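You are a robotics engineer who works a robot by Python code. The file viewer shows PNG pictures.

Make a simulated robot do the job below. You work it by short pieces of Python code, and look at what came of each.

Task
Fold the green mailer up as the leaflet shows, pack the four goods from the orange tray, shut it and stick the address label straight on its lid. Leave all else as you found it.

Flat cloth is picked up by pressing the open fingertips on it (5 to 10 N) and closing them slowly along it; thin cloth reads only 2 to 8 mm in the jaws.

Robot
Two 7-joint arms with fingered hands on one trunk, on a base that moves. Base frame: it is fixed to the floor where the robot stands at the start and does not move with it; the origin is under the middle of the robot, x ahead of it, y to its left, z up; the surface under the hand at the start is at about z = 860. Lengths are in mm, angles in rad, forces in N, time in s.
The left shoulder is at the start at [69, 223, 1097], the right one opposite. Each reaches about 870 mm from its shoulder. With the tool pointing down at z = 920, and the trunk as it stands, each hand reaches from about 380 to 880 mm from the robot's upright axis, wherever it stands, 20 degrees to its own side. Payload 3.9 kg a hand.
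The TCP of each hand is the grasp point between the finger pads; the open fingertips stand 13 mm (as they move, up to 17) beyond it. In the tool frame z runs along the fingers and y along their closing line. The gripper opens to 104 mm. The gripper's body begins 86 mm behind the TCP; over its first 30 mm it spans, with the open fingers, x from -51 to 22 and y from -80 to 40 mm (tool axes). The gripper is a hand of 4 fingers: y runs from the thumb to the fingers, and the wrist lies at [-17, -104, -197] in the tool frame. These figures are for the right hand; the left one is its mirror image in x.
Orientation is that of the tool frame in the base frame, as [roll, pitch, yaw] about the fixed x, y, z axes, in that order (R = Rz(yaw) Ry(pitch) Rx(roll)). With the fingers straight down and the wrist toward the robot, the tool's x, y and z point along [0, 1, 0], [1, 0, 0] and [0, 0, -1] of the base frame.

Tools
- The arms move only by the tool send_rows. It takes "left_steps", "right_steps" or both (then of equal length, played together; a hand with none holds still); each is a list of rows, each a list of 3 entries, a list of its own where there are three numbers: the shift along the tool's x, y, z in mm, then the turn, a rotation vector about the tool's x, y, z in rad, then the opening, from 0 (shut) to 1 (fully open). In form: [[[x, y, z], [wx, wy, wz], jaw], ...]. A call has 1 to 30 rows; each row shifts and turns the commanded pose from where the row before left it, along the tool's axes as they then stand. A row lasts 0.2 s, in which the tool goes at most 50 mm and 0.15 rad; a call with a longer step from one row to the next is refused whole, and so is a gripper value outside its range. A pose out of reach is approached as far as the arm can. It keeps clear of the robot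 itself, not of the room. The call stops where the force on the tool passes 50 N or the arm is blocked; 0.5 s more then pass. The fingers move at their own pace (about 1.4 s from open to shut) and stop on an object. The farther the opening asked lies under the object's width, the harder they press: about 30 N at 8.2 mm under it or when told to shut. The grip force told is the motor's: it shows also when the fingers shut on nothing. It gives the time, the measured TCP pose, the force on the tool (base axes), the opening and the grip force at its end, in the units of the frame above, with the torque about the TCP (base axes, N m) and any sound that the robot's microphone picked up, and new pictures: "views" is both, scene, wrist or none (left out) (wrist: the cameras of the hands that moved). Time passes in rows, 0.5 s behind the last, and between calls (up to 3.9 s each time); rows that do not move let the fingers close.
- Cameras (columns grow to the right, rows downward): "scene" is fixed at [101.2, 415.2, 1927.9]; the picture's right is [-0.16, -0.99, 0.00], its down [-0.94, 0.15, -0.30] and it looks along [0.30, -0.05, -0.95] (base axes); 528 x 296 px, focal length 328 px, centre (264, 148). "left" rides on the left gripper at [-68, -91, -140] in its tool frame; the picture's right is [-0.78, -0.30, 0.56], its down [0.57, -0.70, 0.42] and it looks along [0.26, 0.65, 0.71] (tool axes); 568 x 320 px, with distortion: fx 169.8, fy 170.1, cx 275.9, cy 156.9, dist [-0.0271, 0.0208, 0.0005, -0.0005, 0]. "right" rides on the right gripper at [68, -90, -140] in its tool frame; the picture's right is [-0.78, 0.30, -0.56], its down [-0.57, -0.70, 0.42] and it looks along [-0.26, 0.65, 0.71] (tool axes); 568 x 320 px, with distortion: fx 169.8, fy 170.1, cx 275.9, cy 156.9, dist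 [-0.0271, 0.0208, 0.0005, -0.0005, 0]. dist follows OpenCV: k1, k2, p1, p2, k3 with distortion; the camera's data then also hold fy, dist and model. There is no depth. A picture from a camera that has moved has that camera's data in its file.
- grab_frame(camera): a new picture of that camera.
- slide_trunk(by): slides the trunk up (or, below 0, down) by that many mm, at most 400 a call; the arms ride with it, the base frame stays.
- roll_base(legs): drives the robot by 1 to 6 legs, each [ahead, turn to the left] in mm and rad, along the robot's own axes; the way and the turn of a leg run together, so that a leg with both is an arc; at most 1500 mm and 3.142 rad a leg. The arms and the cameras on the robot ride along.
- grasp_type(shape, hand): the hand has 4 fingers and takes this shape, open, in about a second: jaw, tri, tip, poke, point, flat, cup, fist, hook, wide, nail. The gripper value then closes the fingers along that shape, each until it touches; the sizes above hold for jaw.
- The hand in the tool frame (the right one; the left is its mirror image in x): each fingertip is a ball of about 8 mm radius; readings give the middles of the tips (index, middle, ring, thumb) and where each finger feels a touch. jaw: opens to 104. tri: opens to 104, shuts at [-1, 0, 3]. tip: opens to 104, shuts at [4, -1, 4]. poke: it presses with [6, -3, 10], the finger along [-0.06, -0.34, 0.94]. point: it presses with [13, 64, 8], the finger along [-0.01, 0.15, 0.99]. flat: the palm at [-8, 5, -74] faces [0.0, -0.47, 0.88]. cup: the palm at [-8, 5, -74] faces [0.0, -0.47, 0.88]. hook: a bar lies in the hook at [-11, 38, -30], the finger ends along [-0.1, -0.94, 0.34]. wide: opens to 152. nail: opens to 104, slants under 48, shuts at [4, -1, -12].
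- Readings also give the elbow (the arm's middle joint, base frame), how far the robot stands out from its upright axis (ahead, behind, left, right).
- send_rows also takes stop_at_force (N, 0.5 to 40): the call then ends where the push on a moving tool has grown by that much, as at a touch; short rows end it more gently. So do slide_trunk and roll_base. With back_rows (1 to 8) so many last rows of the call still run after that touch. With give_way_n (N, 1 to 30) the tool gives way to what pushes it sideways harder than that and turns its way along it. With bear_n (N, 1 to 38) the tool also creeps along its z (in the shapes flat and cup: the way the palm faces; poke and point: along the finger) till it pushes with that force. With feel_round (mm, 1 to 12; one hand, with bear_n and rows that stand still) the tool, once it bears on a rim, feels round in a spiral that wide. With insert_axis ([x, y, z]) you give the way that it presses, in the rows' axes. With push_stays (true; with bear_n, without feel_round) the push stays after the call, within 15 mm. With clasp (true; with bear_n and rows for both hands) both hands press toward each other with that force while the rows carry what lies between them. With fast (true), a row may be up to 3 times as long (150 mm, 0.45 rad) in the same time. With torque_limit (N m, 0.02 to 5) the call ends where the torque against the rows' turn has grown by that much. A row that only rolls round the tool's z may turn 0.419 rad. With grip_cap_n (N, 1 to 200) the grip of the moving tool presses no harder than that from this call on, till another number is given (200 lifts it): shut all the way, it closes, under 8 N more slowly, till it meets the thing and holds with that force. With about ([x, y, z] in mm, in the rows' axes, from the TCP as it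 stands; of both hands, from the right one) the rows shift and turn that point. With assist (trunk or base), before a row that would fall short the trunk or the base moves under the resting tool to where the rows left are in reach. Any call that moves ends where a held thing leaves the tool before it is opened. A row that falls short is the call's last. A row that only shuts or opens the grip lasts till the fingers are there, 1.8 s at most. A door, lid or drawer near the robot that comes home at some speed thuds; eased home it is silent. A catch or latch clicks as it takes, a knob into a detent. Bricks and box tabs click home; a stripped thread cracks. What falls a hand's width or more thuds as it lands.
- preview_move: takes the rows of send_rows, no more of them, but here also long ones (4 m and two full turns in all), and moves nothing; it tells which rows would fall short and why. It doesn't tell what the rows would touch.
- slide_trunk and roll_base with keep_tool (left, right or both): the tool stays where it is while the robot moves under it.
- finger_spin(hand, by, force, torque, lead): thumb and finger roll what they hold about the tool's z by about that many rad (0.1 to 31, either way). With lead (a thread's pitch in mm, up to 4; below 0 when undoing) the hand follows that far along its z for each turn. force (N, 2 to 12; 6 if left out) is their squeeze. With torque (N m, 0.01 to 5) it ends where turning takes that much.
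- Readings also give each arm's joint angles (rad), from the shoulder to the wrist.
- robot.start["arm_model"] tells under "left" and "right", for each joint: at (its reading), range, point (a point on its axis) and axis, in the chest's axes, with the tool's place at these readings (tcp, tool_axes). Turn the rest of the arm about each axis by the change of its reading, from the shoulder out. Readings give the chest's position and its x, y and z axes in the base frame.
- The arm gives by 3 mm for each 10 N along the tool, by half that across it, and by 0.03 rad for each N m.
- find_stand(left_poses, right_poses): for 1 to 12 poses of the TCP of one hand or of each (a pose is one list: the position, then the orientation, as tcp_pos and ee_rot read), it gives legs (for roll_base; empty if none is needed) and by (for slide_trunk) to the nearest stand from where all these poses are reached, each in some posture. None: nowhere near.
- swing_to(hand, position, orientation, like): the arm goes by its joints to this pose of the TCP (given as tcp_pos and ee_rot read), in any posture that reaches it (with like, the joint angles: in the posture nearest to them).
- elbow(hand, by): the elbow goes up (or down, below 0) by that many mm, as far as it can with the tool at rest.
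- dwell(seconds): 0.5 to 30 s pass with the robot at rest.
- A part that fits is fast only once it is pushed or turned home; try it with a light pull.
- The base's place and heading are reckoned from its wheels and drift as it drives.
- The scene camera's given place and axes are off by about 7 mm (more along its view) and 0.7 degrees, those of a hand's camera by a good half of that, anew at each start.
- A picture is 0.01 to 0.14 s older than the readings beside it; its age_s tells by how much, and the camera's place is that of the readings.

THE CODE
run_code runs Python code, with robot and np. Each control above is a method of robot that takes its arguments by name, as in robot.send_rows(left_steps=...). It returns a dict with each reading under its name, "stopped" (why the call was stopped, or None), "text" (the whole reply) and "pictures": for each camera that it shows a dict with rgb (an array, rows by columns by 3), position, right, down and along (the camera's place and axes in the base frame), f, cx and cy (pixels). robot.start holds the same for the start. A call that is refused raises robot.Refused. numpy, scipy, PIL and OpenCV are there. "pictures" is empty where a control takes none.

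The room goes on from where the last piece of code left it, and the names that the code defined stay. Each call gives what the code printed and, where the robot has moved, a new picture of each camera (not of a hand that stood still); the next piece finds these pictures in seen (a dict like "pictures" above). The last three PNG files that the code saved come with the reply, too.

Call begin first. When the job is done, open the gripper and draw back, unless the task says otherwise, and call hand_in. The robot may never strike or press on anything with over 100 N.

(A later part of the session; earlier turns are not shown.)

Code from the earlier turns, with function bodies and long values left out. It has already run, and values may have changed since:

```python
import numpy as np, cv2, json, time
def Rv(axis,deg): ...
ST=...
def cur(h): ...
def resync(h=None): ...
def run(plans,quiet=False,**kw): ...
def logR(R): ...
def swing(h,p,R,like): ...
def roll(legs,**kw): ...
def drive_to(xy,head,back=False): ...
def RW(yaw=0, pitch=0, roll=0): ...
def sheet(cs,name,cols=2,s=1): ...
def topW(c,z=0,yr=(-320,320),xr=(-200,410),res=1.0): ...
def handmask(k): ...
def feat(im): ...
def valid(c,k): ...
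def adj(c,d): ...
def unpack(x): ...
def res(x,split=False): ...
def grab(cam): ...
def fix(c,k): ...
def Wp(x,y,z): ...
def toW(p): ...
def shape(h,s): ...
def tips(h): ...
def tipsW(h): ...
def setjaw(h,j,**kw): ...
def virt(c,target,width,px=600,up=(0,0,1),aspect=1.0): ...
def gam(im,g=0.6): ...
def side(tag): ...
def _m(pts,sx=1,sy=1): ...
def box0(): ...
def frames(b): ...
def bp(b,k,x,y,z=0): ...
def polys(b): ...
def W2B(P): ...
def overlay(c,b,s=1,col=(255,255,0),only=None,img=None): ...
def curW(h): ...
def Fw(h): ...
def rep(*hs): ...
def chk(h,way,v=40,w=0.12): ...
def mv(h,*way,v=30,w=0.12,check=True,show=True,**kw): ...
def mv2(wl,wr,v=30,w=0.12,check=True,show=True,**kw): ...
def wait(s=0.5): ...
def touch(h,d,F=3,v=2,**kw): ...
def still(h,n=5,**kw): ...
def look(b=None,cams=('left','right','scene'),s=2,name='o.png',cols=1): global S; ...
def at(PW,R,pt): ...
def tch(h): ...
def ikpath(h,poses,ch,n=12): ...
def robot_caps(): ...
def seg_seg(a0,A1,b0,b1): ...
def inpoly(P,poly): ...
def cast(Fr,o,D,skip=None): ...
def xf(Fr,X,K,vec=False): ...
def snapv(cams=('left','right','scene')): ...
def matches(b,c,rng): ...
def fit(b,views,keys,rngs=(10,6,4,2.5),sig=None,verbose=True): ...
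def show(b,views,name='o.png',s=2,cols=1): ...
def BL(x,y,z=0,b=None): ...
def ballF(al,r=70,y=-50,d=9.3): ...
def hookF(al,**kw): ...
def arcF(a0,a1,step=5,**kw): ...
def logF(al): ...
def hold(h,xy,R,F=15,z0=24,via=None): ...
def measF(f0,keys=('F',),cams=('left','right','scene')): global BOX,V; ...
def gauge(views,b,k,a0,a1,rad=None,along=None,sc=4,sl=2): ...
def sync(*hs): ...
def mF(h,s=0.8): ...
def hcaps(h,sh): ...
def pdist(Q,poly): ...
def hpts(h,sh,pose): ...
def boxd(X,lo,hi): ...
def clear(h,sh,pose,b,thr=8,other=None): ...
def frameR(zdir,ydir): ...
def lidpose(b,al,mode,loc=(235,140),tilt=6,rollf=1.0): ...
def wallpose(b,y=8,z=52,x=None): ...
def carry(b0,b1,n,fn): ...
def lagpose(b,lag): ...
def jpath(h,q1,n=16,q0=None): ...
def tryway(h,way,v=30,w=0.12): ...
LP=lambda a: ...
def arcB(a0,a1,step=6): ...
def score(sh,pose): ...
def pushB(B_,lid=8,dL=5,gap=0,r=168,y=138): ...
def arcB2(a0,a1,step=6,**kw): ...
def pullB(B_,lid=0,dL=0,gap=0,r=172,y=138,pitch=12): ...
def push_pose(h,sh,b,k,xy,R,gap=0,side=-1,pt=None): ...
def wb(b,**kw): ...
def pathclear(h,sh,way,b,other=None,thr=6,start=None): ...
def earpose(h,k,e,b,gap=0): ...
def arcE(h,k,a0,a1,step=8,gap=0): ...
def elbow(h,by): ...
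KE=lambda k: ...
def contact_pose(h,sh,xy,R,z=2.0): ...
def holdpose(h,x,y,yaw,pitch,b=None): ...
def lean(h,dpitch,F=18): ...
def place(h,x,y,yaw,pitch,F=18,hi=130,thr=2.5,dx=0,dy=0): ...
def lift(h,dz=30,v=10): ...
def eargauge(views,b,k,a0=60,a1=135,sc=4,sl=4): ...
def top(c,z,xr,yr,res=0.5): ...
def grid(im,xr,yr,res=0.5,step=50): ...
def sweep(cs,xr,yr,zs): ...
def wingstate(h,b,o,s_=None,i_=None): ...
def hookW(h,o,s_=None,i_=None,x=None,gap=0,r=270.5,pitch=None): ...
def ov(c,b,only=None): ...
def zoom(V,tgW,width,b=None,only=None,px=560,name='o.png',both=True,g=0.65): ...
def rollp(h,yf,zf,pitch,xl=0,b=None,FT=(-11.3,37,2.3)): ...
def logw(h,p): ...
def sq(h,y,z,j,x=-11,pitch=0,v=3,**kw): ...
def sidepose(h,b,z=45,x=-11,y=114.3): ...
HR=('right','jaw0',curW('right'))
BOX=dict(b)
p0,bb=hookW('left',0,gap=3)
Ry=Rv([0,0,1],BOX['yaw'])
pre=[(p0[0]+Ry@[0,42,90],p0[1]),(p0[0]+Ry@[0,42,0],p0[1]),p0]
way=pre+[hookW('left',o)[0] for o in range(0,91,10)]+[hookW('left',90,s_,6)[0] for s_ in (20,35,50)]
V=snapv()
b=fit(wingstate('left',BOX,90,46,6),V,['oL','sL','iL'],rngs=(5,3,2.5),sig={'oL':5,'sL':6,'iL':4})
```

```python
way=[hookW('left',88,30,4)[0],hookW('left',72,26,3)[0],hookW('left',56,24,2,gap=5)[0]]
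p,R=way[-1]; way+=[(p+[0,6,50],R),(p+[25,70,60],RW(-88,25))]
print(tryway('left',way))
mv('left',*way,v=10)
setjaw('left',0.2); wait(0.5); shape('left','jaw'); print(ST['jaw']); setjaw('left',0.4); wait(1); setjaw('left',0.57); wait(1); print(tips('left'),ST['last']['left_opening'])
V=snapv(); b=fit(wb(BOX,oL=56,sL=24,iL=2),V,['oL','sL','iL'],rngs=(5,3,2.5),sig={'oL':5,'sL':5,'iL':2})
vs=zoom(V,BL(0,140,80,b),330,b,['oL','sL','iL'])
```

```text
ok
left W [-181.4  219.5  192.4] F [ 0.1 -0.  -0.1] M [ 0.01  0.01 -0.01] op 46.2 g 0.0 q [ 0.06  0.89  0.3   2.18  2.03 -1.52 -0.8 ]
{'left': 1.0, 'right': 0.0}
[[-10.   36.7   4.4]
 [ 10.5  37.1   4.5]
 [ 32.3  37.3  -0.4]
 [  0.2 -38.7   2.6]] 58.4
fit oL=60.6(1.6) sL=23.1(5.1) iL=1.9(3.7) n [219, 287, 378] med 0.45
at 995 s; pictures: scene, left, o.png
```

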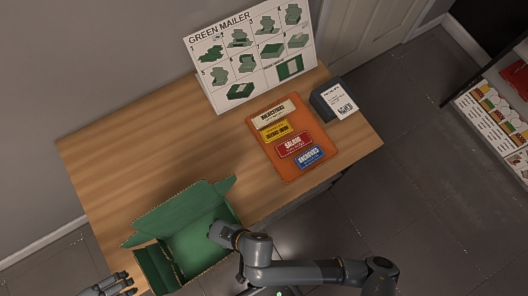

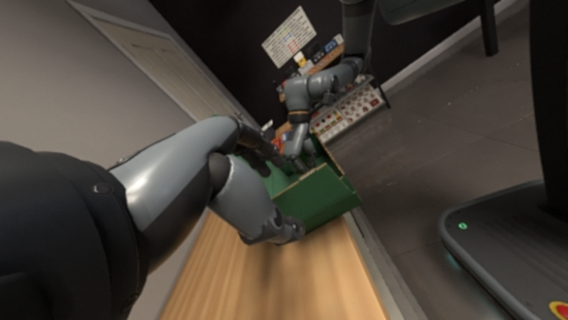

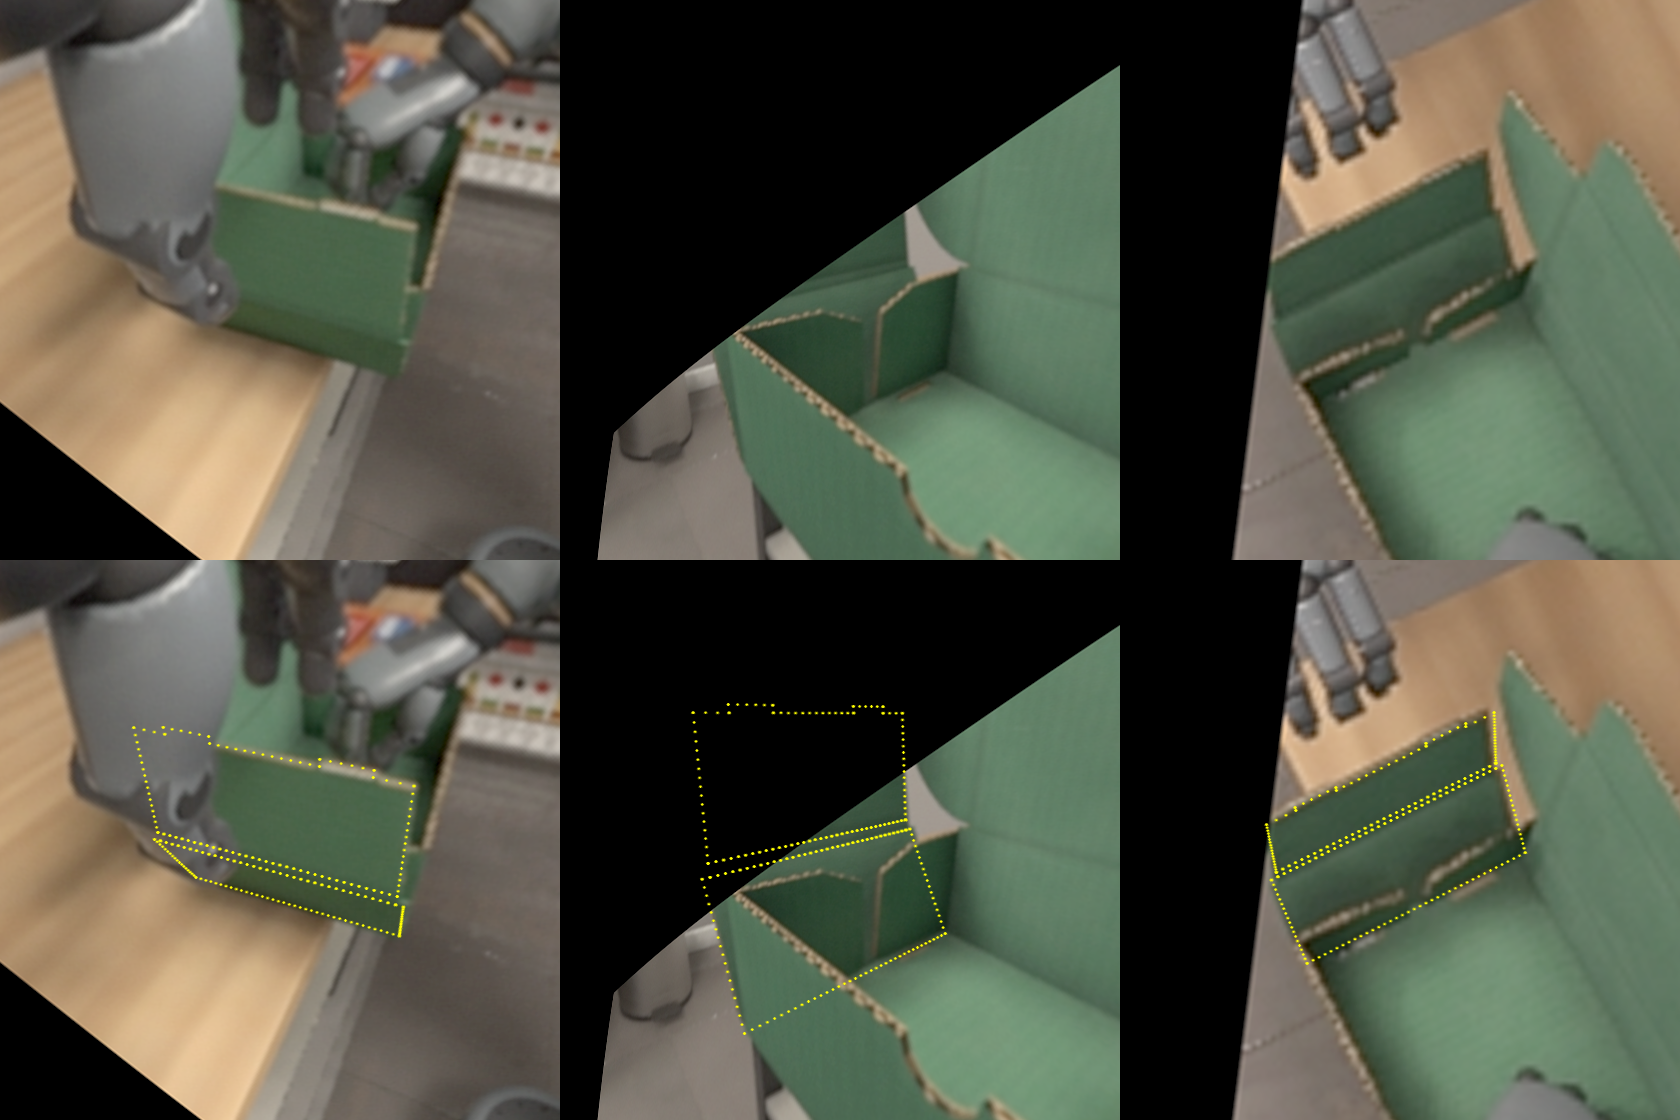

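```python
BOX=dict(b)
RP=[(222,160,35),(196,132,35),(170,134,35),(150,138,35),(130,139,35),(110,140,35),(92,135,32),(80,126,30),(72,119,28),(65,110,26),(60,100,23),(58,89,20),(58,80,17),(58,70,14),(58,62,11),(59,54,7),(59,46,3),(60,40,0)]
way=[rollp('left',*p) for p in RP]
print(pathclear('left','jaw.57',way[:2],BOX,other=HR,thr=8),pathclear('left','jaw.57',way[2:],wb(BOX,oL=0,sL=0,iL=0),other=HR,thr=4,start=way[1]),tryway('left',way))
mv('left',way[0],v=25,show=False); sync('left'); mv('left',way[1],v=15)
for p in RP[2:9]:
    r=mv('left',rollp('left',*p),v=8,show=False,check=False); logw('left',p)
    if np.linalg.norm(Fw('left'))>8: break
V=snapv()
b=fit(wb(BOX,oL=89,sL=55,iL=6),V,['oL','sL','iL','y'],rngs=(5,3,2.5),sig={'oL':5,'sL':8,'iL':8})
vs=zoom(V,BL(0,100,80,b),330,b,['oL','sL','iL'])
```

```text
{} {} ok
left W [-172.5  226.2  113.4] F [0.6 0.8 1. ] M [-0.03 -0.01  0.02] op 58.4 g 0.0 q [-0.03  0.73  0.24  2.02  2.01 -1.52 -1.08]
(170, 134, 35) F [-0.5  0.1  0.6] other [-1.2 -2.5 18. ] None None 58.4
(150, 138, 35) F [-0.3  0.1 -1.2] other [-0.9 -2.4 17.1] None None 58.4
(130, 139, 35) F [ 0.   0.6 -0.8] other [-1.8 -2.4 17.5] None None 58.9
(110, 140, 35) F [-0.7  0.7  0.8] other [-1.8 -1.9 16.9] None [[-6.9, 39.6, 11.8], None, None, None] 58.9
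(92, 135, 32) F [-0.3  2.  -0.1] other [-1.4 -2.6 16.6] None [[-11.0, 38.5, 12.1], None, None, None] 59.0
(80, 126, 30) F [-0.1  1.3  1.8] other [-0.7 -3.  16.7] None [[-15.4, 39.9, 11.8], [10.9, 36.2, 13.0], None, None] 59.3
(72, 119, 28) F [0.8 1.  1.3] other [-1.8 -2.4 17.2] None [[-15.1, 40.7, 12.9], None, None, None] 61.1
fit oL=89.1(0.9) sL=58.6(6.6) iL=4.6(6.7) y=1.1(0.4) n [249, 348, 366] med 0.40
at 1005 s; pictures: scene, left, o.png
```

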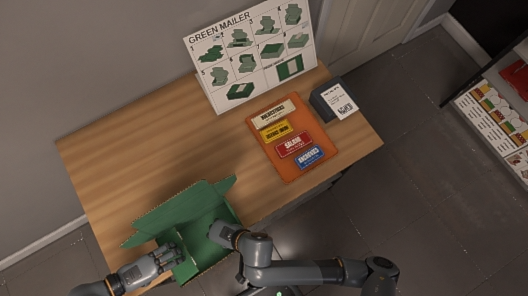

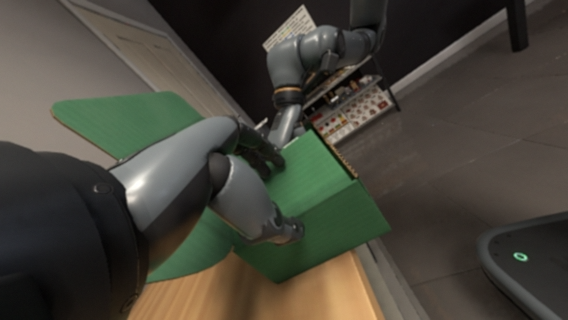

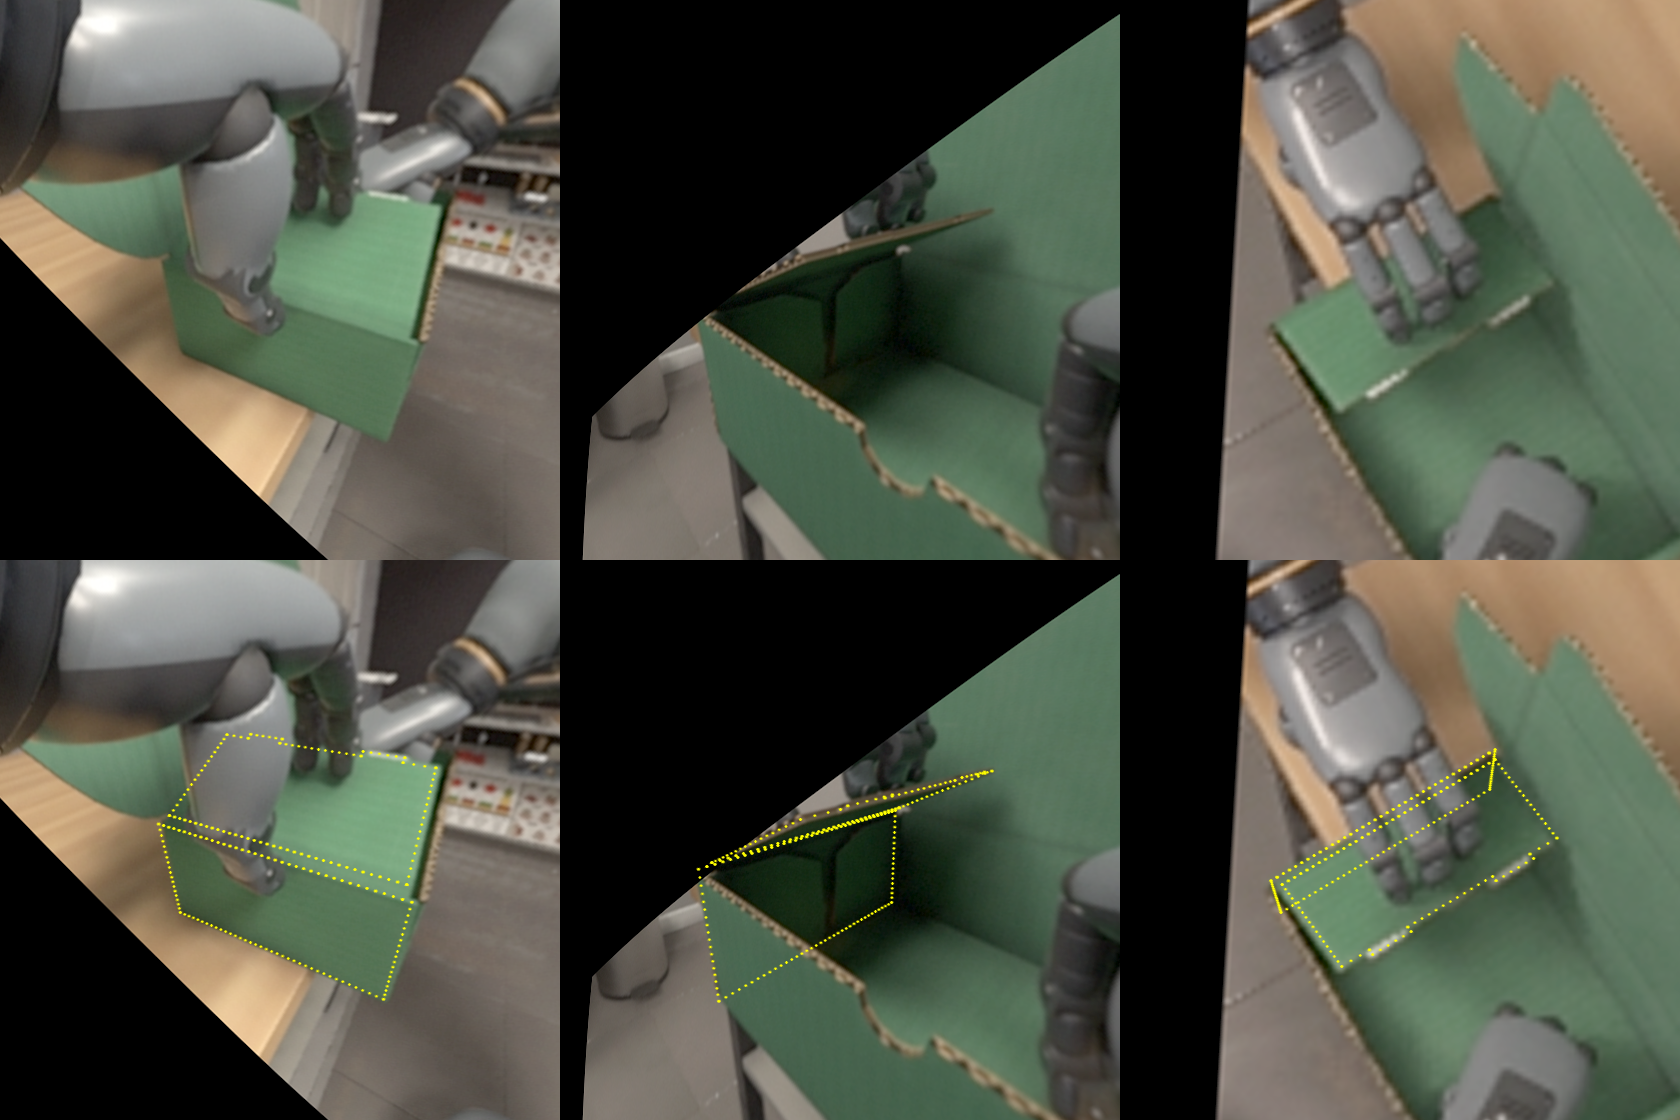

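```python
BOX['y']=0.7
ok=True
for p in RP[9:]:
    r=mv('left',rollp('left',*p),v=5,show=False,check=False); logw('left',p)
    if np.linalg.norm(Fw('left'))>8: ok=False; break
if ok:
  for y,z,j in [(98.5,38,0.47),(101,33,0.38),(105,28,0.30)]:
    r=sq('left',y,z,j)
    if np.linalg.norm(Fw('left'))>10: break
V=snapv()
b=fit(wb(b,oL=89,sL=100,iL=58),V,['oL','sL','iL'],rngs=(5,3,2.5),sig={'oL':5,'sL':8,'iL':8})
vs=zoom(V,BL(0,100,50,b),280,b,['oL','sL','iL'])
```

```text
(65, 110, 26) F [-0.4  0.2  2.3] other [-1.2 -2.2 16.6] None [None, [8.4, 36.1, 13.1], None, None] 59.0
(60, 100, 23) F [-1.1  1.9  2.3] other [-0.4 -3.4 16.6] None [None, [10.0, 36.3, 12.6], None, [0.5, -31.5, 5.8]] 58.7
(58, 89, 20) F [-1.1  0.5  1.7] other [-0.4 -2.3 16.8] None [None, [8.2, 36.9, 12.0], None, [-0.1, -31.5, 6.1]] 59.5
(58, 80, 17) F [-0.4 -0.5  1.9] other [-0.7 -1.8 16.1] None [None, [8.6, 38.7, 14.2], None, None] 59.0
(58, 70, 14) F [-0.1  0.3  1.1] other [-0.3 -2.3 16.3] None [None, [10.0, 37.0, 12.3], None, None] 58.6
(58, 62, 11) F [ 0.1 -0.6  1.5] other [-0.6 -3.1 16.9] None [None, [10.7, 36.5, 12.8], None, None] 58.1
(59, 54, 7) F [-0.2 -0.6  0.8] other [-1.7 -1.8 16.9] None [None, [10.5, 35.9, 12.5], None, None] 58.8
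(59, 46, 3) F [-0.4 -1.2  1.5] other [-0.8 -1.9 17. ] None [None, [11.8, 36.0, 12.2], None, None] 58.8
(60, 40, 0) F [-0.6 -0.6  1.9] other [-0.1 -2.1 17.1] None [None, [11.1, 36.1, 11.6], None, None] 58.8
(98.5, 38, 0.47, 0) F [-1.3 -0.2  1.4] other [-1.5 -2.1 16.1] None [[-9.5, 26.7, 8.6], [11.0, 28.0, 9.1], None, [0.2, -23.2, 2.7]] 48.3
    g 6.3 tips [ 32.1  33.3  30.  -31.6] [-166.1   95.4   36.2]
(101, 33, 0.38, 0) F [-0.4  6.5  3.1] other [-0.9 -4.8 17.9] None [[-9.2, 17.9, 6.1], None, None, [-0.4, -18.1, 2.5]] 37.0
    g 7.3 tips [ 23.   25.3  25.2 -25. ] [-166.7  102.2   32.7]
(105, 28, 0.3, 0) F [-0.4  3.3  3. ] other [-0.3 -2.4 17.4] None [[-9.1, 15.9, 5.8], None, None, [1.5, -14.7, 1.4]] 29.4
    g 2.6 tips [ 22.7  22.9  21.3 -22.1] [-166.9  103.9   29.2]
fit oL=89.9(0.6) sL=100.6(6.8) iL=59.2(8.8) n [234, 209, 374] med 0.46
at 1014 s; pictures: scene, left, o.png
```

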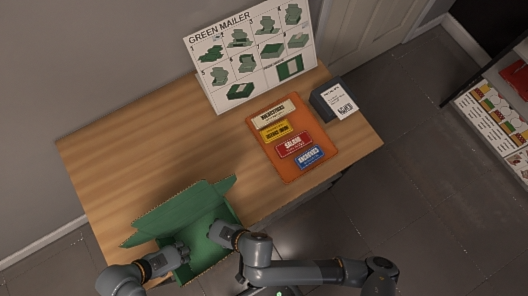

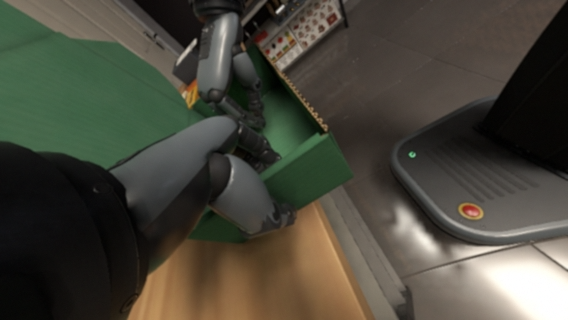

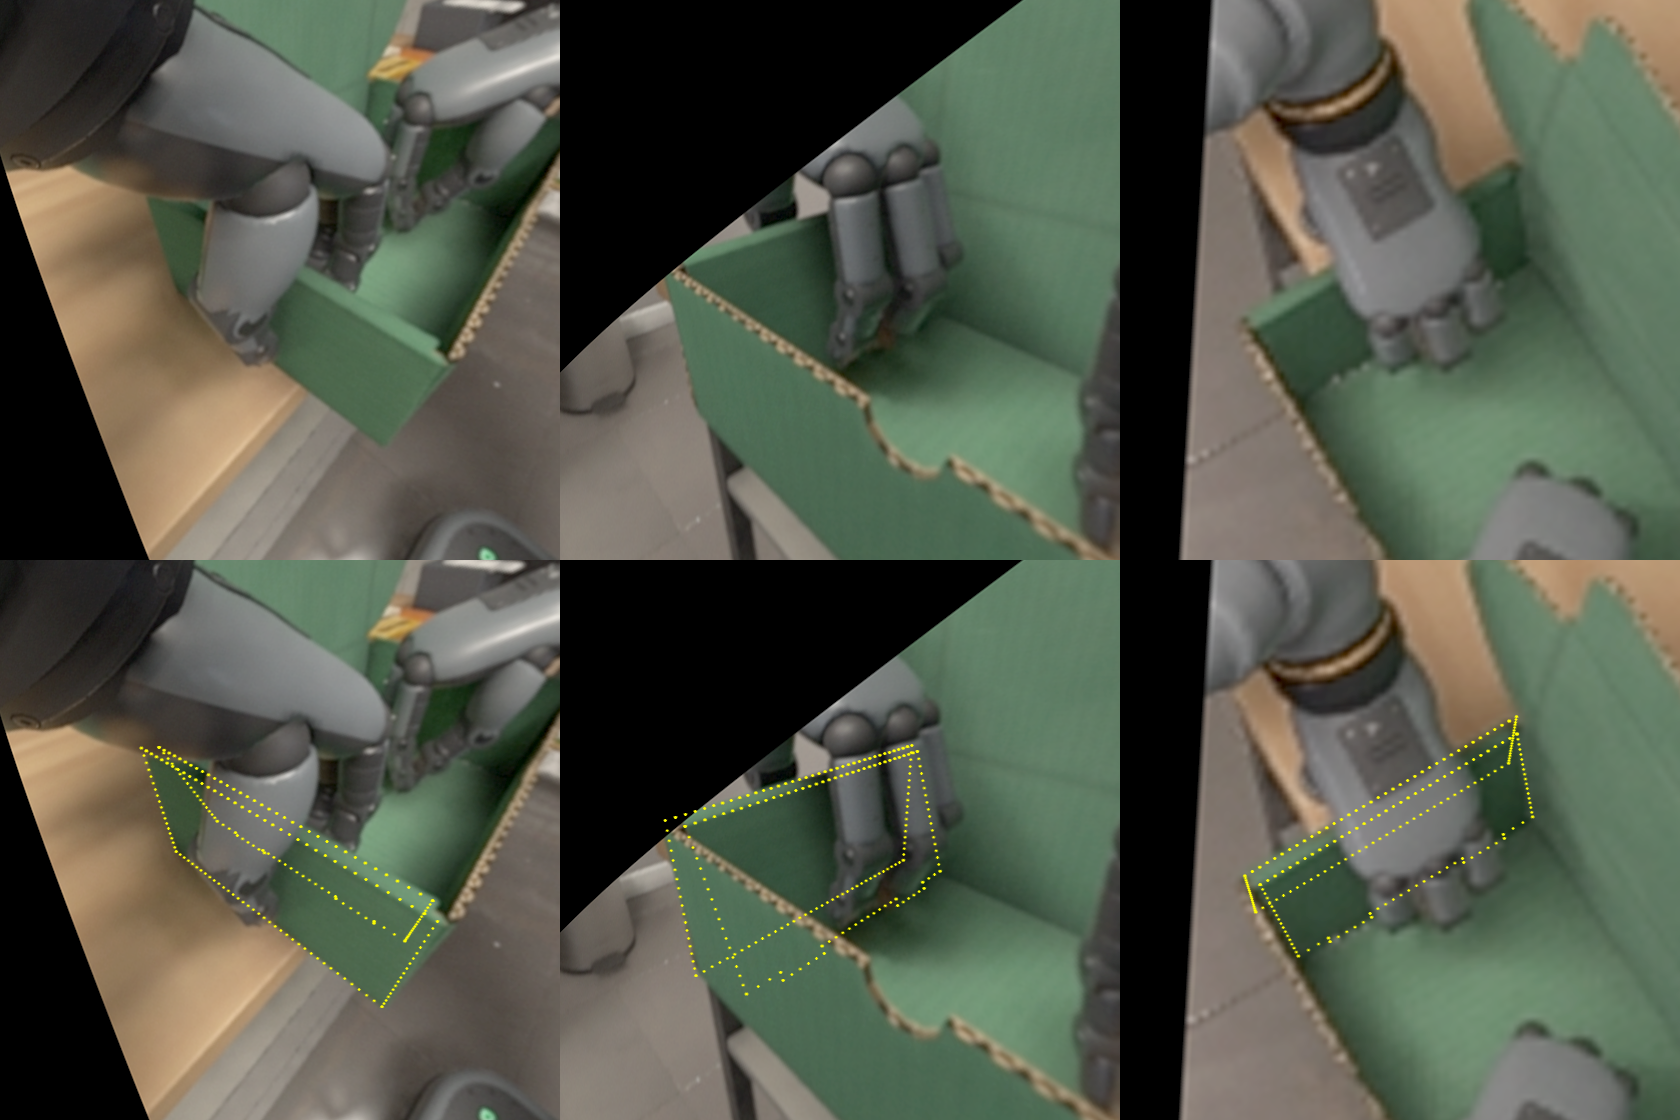

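```python
r=sq('left',107.5,23,0.26)
r=sq('left',110.5,24,0.17)
r=sq('left',113,25,0.05)
for k in range(3):
    wait(1.0); logw('left','hold'); print(ST['last']['left_grip_force'],tips('left')[:,1])
    if ST['last']['left_opening']<10: break
```

```text
(107.5, 23, 0.26, 0) F [-0.4  2.4  7.8] other [-0.5 -1.8 17. ] None [[-8.2, 14.8, 5.4], [10.9, 14.6, 5.4], [30.7, 13.5, 2.6], [1.1, -14.3, 1.4]] 28.9
    g 10.8 tips [ 20.   20.6  20.1 -18.9] [-166.6  106.4   25.1]
(110.5, 24, 0.17, 0) F [0.2 6.2 4.5] other [-1.2 -4.9 17.3] None [[-7.8, 11.2, 2.8], [11.2, 10.4, 3.1], [30.5, 10.3, -0.2], [1.8, -9.6, 0.7]] 21.5
    g 22.5 tips [ 15.3  16.   15.5 -14.7] [-167.   110.2   24. ]
(113, 25, 0.05, 0) F [ 0.8  8.  -0.1] other [-1.2 -5.8 19.6] None [[-8.1, 6.3, 2.0], [11.1, 6.4, 1.6], [30.6, 6.3, -1.8], [0.2, -4.2, -0.3]] 14.0
    g 29.6 tips [12.4 12.2 13.1 -9.2] [-166.7  115.1   25.3]
hold F [1.4 6.9 0.9] other [-1.1 -3.6 17.3] None [[-8.3, 4.8, 3.7], [10.3, 5.0, 1.9], [31.4, 4.4, -1.3], [0.5, -4.2, 1.8]] 10.7
20.7 [10.  11.  12.4 -9.7]
hold F [0.5 6.3 2. ] other [-1.3 -3.4 17.4] None [[-8.0, 5.5, 2.9], [11.0, 4.9, 1.5], [30.2, 6.0, -0.4], [0.1, -5.2, 2.2]] 10.4
20.3 [10.  11.  12.4 -9.7]
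hold F [1.8 7.6 0.5] other [-0.3 -4.1 17.5] None [[-7.8, 4.4, 3.0], [11.2, 4.7, 1.3], [29.5, 5.2, -0.6], [-0.5, -4.0, 0.9]] 11.5
23.3 [10.  11.  11.7 -9.7]
at 1020 s; pictures: scene, left
```

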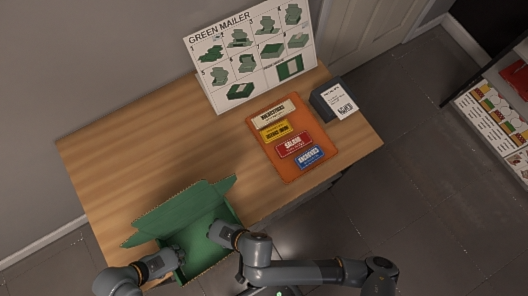

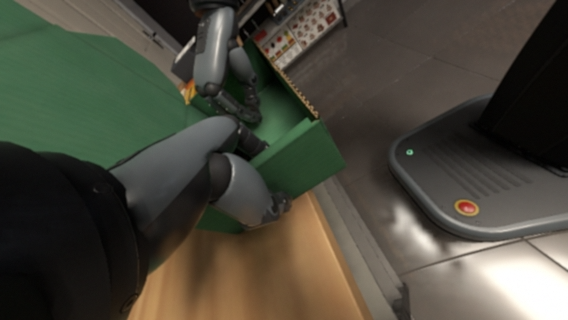

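```python
print(ST['last']['text'][-400:])
r=sq('left',115.5,25,0.0)
wait(1.0); logw('left','hold'); print(ST['last']['left_grip_force'],tips('left')[:,1])
V=snapv()
b=fit(wb(b,oL=90,sL=90,iL=88),V,['oL','sL','iL','y'],rngs=(4,3,2.5),sig={'oL':5,'sL':8,'iL':8})
vs=zoom(V,BL(0,105,35,b),220,b,['oL','sL','iL'])
```

```text
29.9, 3.7, 0.1], [-0.9, 0.5, -0.6]]
right_joint angles: [0.14, 0.686, -0.778, 2.306, 0.251, -1.147, 0.49]
right_elbow: [7.5, 106.5, 974.0]
trunk travel left (down, up): [-658.0, 282.0]
robot x, y, heading: [-248.4, 428.1, 0.353]
stands out: [503.0, 242.0, 495.0, 465.0]
chest position: [-250.5, 427.9, 1204.2]
chest axes: [[0.9383, 0.3458, 0.0017], [-0.3458, 0.9383, -0.0007], [-0.0019, 0.0001, 1.0]]
(115.5, 25, 0.0, 0) F [-0.5  3.2  0.6] other [ 0.2 -1.6 17.2] None [[-8.5, 5.7, 2.8], [11.2, 5.6, 1.2], [30.1, 5.8, -2.1], [1.2, -4.0, 1.7]] 7.2
    g 30.0 tips [10.3 11.  12.2 -9.3] [-166.4  115.8   24.6]
hold F [ 0.8  2.4 -0.1] other [-0.4 -2.1 16.8] None [[-7.2, 6.1, 3.3], [11.0, 5.9, 2.4], [29.6, 5.9, -1.7], [1.2, -4.0, 2.0]] 7.3
30.3 [10.3 11.  12.2 -9.3]
fit oL=89.1(0.8) sL=89.6(7.0) iL=90.0(8.3) y=0.4(0.5) n [241, 205, 394] med 0.37
at 1021 s; pictures: scene, left, o.png
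```

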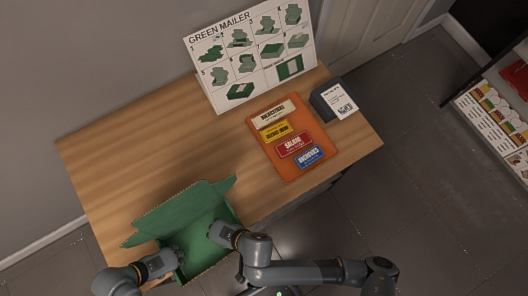

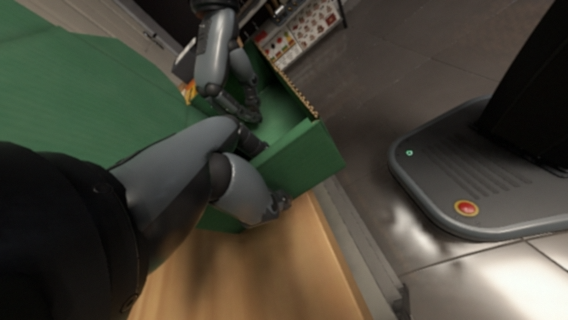

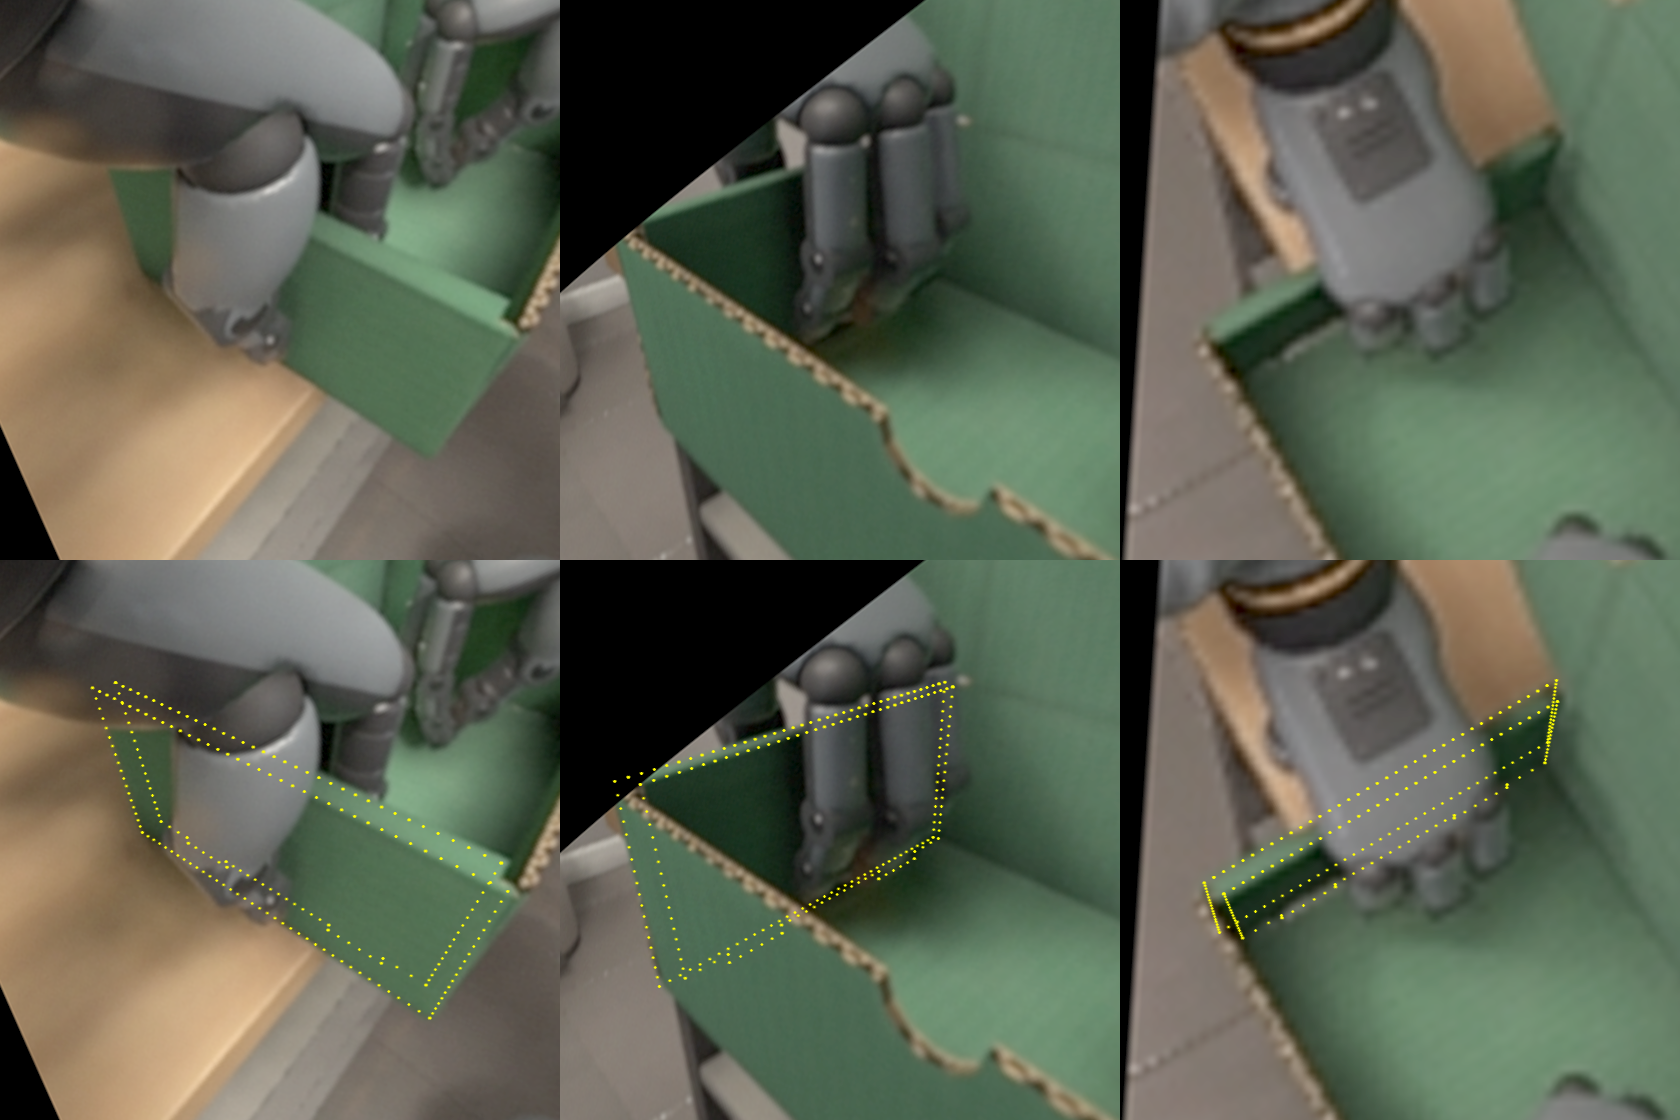

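```python
r=sq('left',116,22,0.0,v=1)
wait(0.6); logw('left','w')
r=sq('left',116,22,0.13,v=1); wait(0.6); logw('left','w'); print(ST['last']['left_grip_force'])
r=sq('left',115,22,0.25,v=1); wait(0.6); logw('left','w'); print(ST['last']['left_grip_force'],tips('left')[:,1])
```

```text
(116, 22, 0.0, 0) F [1.3 3.3 8.3] other [-0.5 -2.2 15.9] None [[-8.1, 5.4, 3.0], [11.2, 4.7, 1.6], [30.3, 5.1, -2.0], [-0.5, -4.4, 2.0]] 7.2
    g 29.6 tips [ 9.8  9.9 10.8 -9.2] [-166.2  115.5   24.2]
w F [-0.7  3.5  7.3] other [-0.1 -2.1 16. ] None [[-7.7, 5.1, 2.9], [11.3, 4.6, 2.3], [29.9, 4.6, -2.1], [-0.5, -3.6, 1.9]] 7.3
(116, 22, 0.13, 0) F [-0.8 -0.9  1. ] other [ 0.4 -0.9 18.6] None [None, None, [31.3, 6.2, -0.8], [0.3, -3.8, 1.9]] 12.8
  >> heard: click, click
    g 0.1 tips [ 12.5  13.2  12.5 -12.2] [-165.9  115.7   24.4]
w F [ 0.6 -1.  -0.4] other [-1.1 -0.2 19. ] None [None, [11.9, 5.1, 2.8], [30.5, 5.7, -1.4], None] 14.7
0.0
(115, 22, 0.25, 0) F [-1.  -0.5 -0.2] other [-0.2 -1.7 17.9] None None 26.5
    g 0.0 tips [ 19.9  20.8  20.8 -21.2] [-165.9  113.9   21.9]
w F [ 0.4  0.3 -0.7] other [-1.2 -1.6 19.8] None None 25.5
0.0 [ 21.3  20.8  20.8 -22.4]
at 1027 s; pictures: scene, left
```

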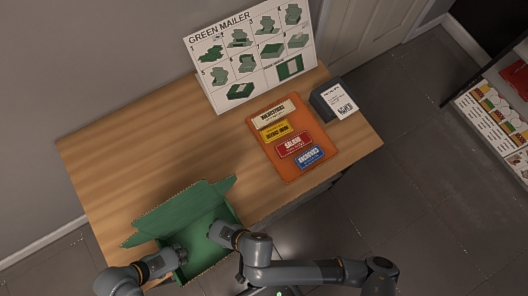

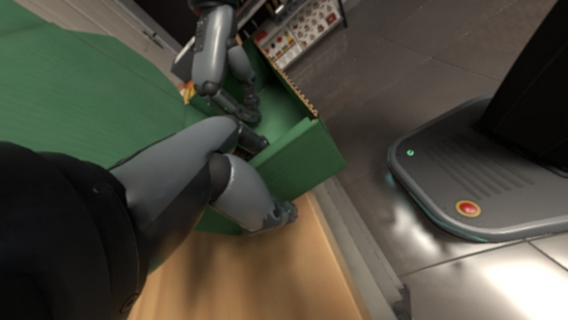

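```python
r=sq('left',115,24,0.42); wait(0.5); r=sq('left',115,112,0.42,v=15)
mv('left',(BL(-30,150,175),RW(-78,5)),v=25)
V=snapv()
b=fit(wb(BOX,oL=90,sL=90,iL=90),V,['x','y','yaw','oL','sL','iL','F','B','lid'],rngs=(4,3,2.5),sig={'oL':3,'sL':8,'iL':8,'lid':3})
vs=zoom(V,BL(0,100,40,b),260,b,['oL','sL','iL','base'])
```

```text
(115, 24, 0.42, 0) F [ 0.2 -1.   0.1] other [ 0.8 -2.5 18.7] None None 40.9
    g 0.1 tips [ 30.   30.1  30.1 -30.2] [-167.7  113.5   23.1]
(115, 112, 0.42, 0) F [ 0.4  0.  -0.3] other [-0.9 -1.7 17.8] None None 41.7
    g 0.1 tips [ 30.   30.1  30.1 -30.2] [-167.1  114.1  111.8]
left W [-186.7  147.7  175.1] F [-0.3 -0.6 -1.4] M [ 0.04  0.01 -0.02] op 41.7 g 0.2 q [ 0.26  0.91 -0.04  2.43  1.53 -1.5  -0.3 ]
fit x=-153.4(0.2) y=-1.1(0.6) yaw=1.6(0.2) oL=89.4(0.7) sL=85.2(6.0) iL=93.8(5.9) F=88.0(0.3) B=89.0(1.1) lid=-1.9(1.6) n [243, 301, 435] med 0.30
at 1031 s; pictures: scene, left, o.png
```

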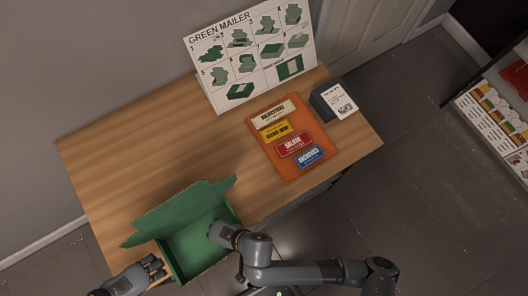

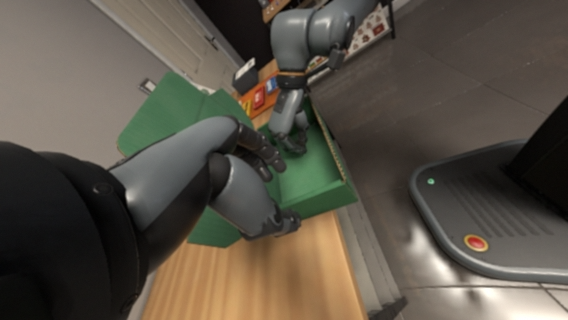

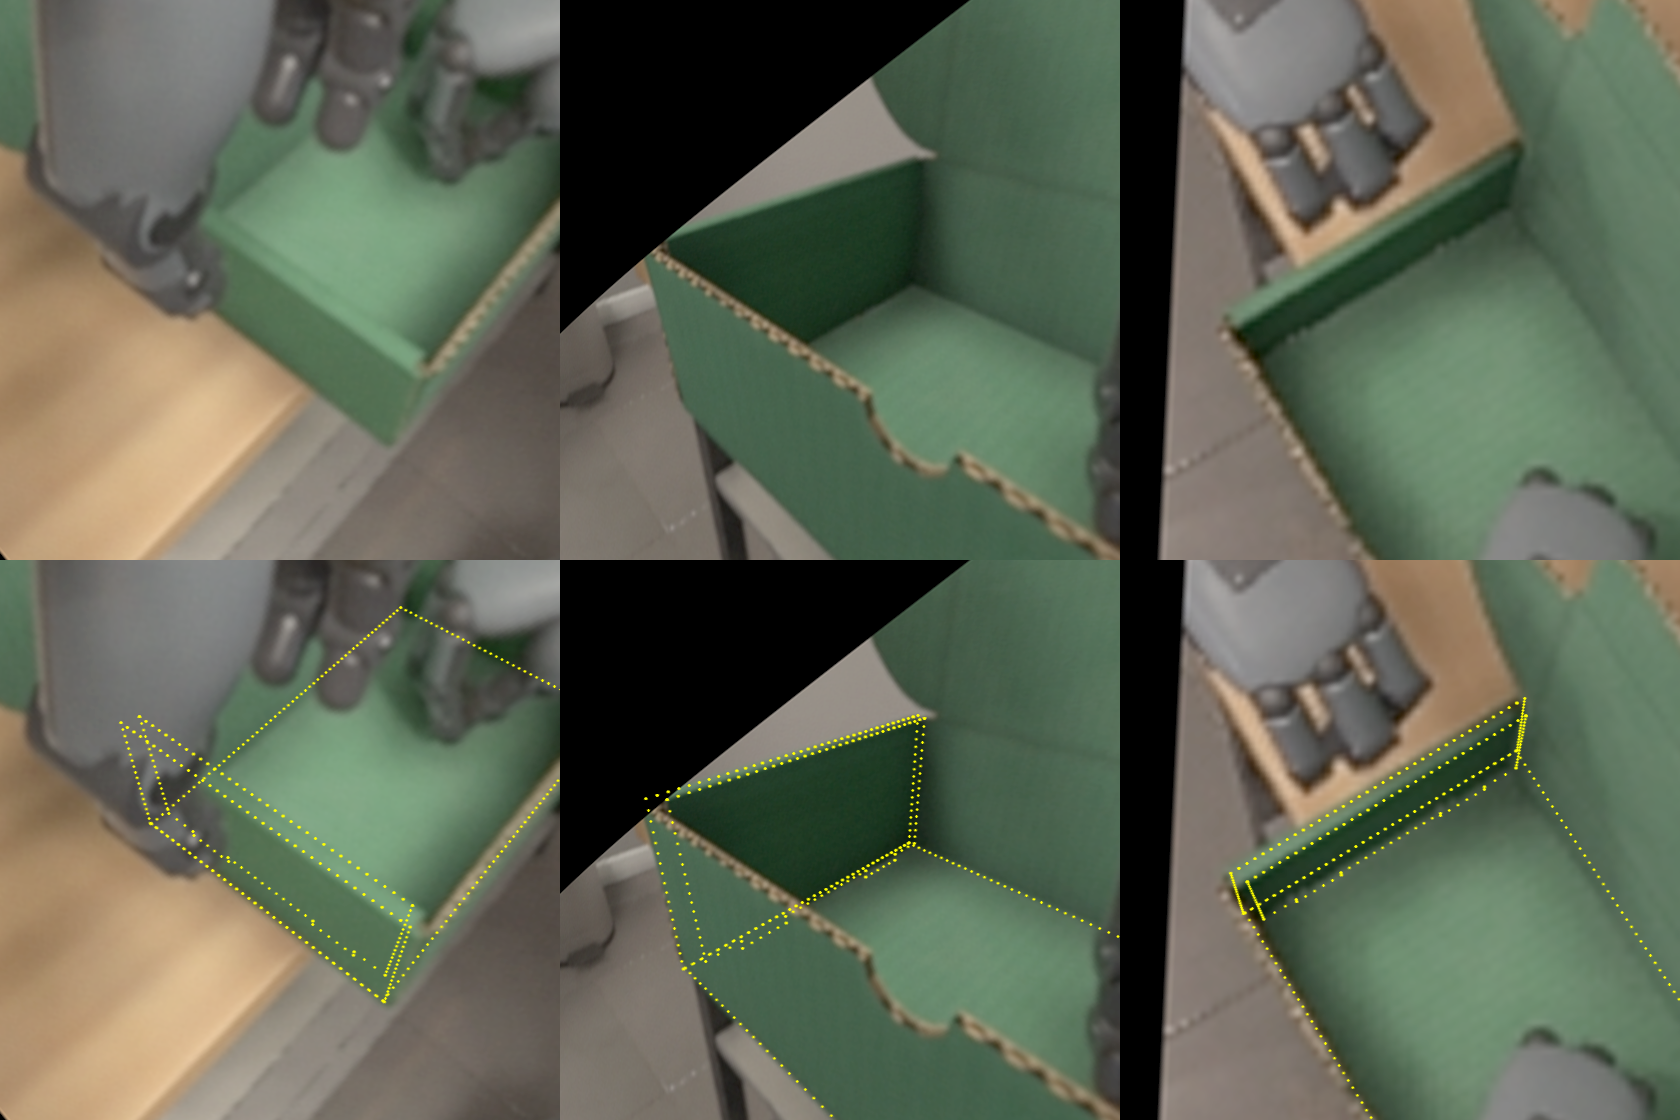

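```python
BOX=wb(b,oL=89.5,sL=90,iL=90,oR=89.5,sR=90,iR=90,B=87.8,lid=-0.5,y=-0.3,x=-153.8)
lift('right',30); p,R=curW('right')
way=[(p+[0,0,85],RW(38,6)),sidepose('right',BOX,128)]
print(pathclear('right','jaw0',way,BOX,thr=6),tryway('right',way))
mv('right',*way,v=25)
setjaw('right',0.40); wait(0.6)
mv('left',sidepose('left',BOX,128),v=25); sync()
V=snapv(); BOX=fit(BOX,V,['x','y','yaw'],rngs=(4,3,2.5))
mv2([sidepose('left',BOX,48,y=114)],[sidepose('right',BOX,48,y=114)],v=12)
```

```text
{} ok
right W [-160.6 -114.   128. ] F [ 0.4 -0.2  0.2] M [0.02 0.02 0.02] op 0.0 g 30.2 q [ 0.49  0.86 -0.32  2.17  1.58 -1.56 -0.63]
left W [-167.3  111.7  128.6] F [-0.6  0.9 -0.5] M [0.03 0.01 0.01] op 41.7 g 0.0 q [ 0.43  0.85 -0.32  2.28  1.46 -1.51 -0.44]
fit x=-153.0(0.4) y=0.4(0.4) yaw=1.5(0.2) n [287, 289, 333] med 0.53
left W [-163.6  112.9   47.8] F [ 0.8 -0.9  0.3] M [-0.01  0.03 -0.01] op 41.7 g 0.0 q [ 0.32  0.83 -0.44  2.21  1.33 -1.39 -0.57]
right W [-159.6 -113.2   48.6] F [ 0.1  1.3 -0.6] M [ 0.02  0.   -0.02] op 39.4 g 0.1 q [ 0.39  0.83 -0.44  2.1   1.44 -1.44 -0.75]
at 1041 s; pictures: scene, right, left
```

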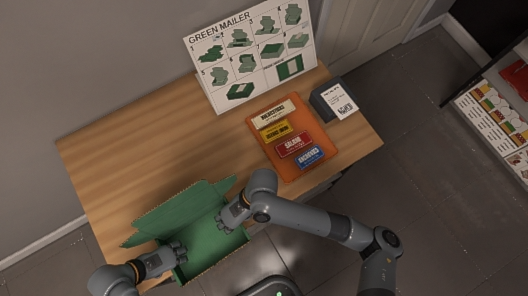

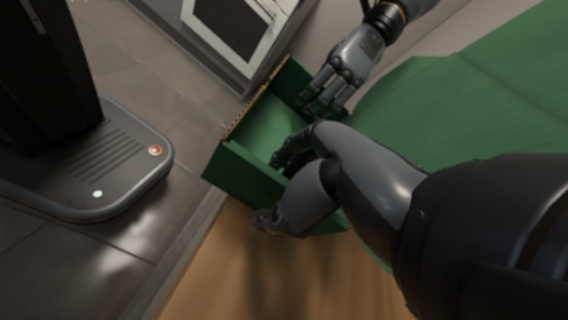

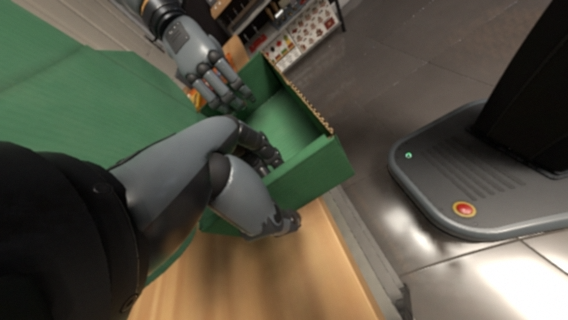

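```python
def jaws2(j,n=6,**kw):
    pl={h:(cur(h),[cur(h)]*n,[j]*n) for h in ('left','right')}
    return run(pl,quiet=True,**kw)
jaws2(0.0,grip_cap_n=10); wait(0.5); rep()
def carry2(b0,b1,n=12):
    W={}
    for h in ('left','right'):
        p,R=curW(h); R0=Rv([0,0,1],b0['yaw']); c0=np.array([b0['x'],b0['y'],0]); pl=R0.T@(p-c0)
        W[h]=[]
        for k in range(1,n+1):
            f=k/n; yw=b0['yaw']+(b1['yaw']-b0['yaw'])*f; c=c0+(np.array([b1['x'],b1['y'],0])-c0)*f
            W[h].append((c+Rv([0,0,1],yw)@pl,Rv([0,0,1],yw-b0['yaw'])@R))
    return mv2(W['left'],W['right'],v=50)
b1=wb(BOX,x=-90,y=0,yaw=0)
carry2(BOX,b1,14)
jaws2(0.4,grip_cap_n=30); wait(0.5); resync()
pl,Rl=curW('left'); pr,Rr=curW('right')
mv2([(pl+[0,0,85],Rl)],[(pr+[0,0,85],Rr)],v=20)
V=snapv(); BOX=fit(b1,V,['x','y','yaw','F','B'],rngs=(6,4,3,2.5))
show(BOX,V,s=1,cols=2)
```

```text
left W [-163.8  112.6   48.1] F [ 0.5 -0.8  0.2] M [-0.04  0.06 -0.07] op 6.8 g 9.6 q [ 0.32  0.83 -0.44  2.21  1.33 -1.39 -0.57]
right W [-159.7 -113.    48.5] F [-0.7  1.2 -0.1] M [ 0.   -0.02  0.11] op 2.4 g 10.3 q [ 0.39  0.83 -0.44  2.1   1.44 -1.45 -0.74]
  >> left_touch: [[-7.5, 3.0, 3.7], [10.6, 3.8, 3.8], [30.0, 3.4, 0.0], [-1.1, -6.5, 1.8]]
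  >> right_touch: [[7.3, 0.9, 4.1], [-10.5, 0.9, 4.3], [-30.1, 0.7, 0.7], [-0.2, -8.6, 3.4]]
left W [-97.9 113.1  47.4] F [ 0.  -3.4  0.2] M [-0.02  0.01 -0.03] op 7.1 g 10.0 q [ 0.49  0.76 -0.47  1.95  1.39 -1.42 -0.7 ]
right W [-100.1 -112.8   48.4] F [-0.9  2.8 -0.2] M [0.01 0.01 0.11] op 2.8 g 9.7 q [ 0.55  0.75 -0.48  1.88  1.44 -1.46 -0.8 ]
  >> left_touch: [[-7.2, 3.2, 3.8], [10.7, 3.6, 3.2], [30.2, 2.5, 0.6], [-0.1, -5.8, 1.5]]
  >> right_touch: [[6.4, 1.9, 4.3], [-10.7, 0.5, 3.6], [-29.8, 0.8, 0.9], [0.3, -8.0, 3.4]]
left W [-98.  113.6 133.4] F [ 0.4 -0.1  0.2] M [-0.03  0.   -0.01] op 41.4 g 0.1 q [ 0.61  0.8  -0.38  2.01  1.5  -1.54 -0.57]
right W [ -99.1 -112.4  132.5] F [-0.1  0.8  0.1] M [-0.01  0.    0.01] op 39.3 g 0.0 q [ 0.65  0.78 -0.39  1.94  1.55 -1.57 -0.67]
fit x=-92.2(0.6) y=0.1(0.4) yaw=-0.2(0.2) F=90.6(0.6) B=87.5(0.2) n [284, 271, 234] med 0.49
at 1052 s; pictures: scene, right, left, o.png
```

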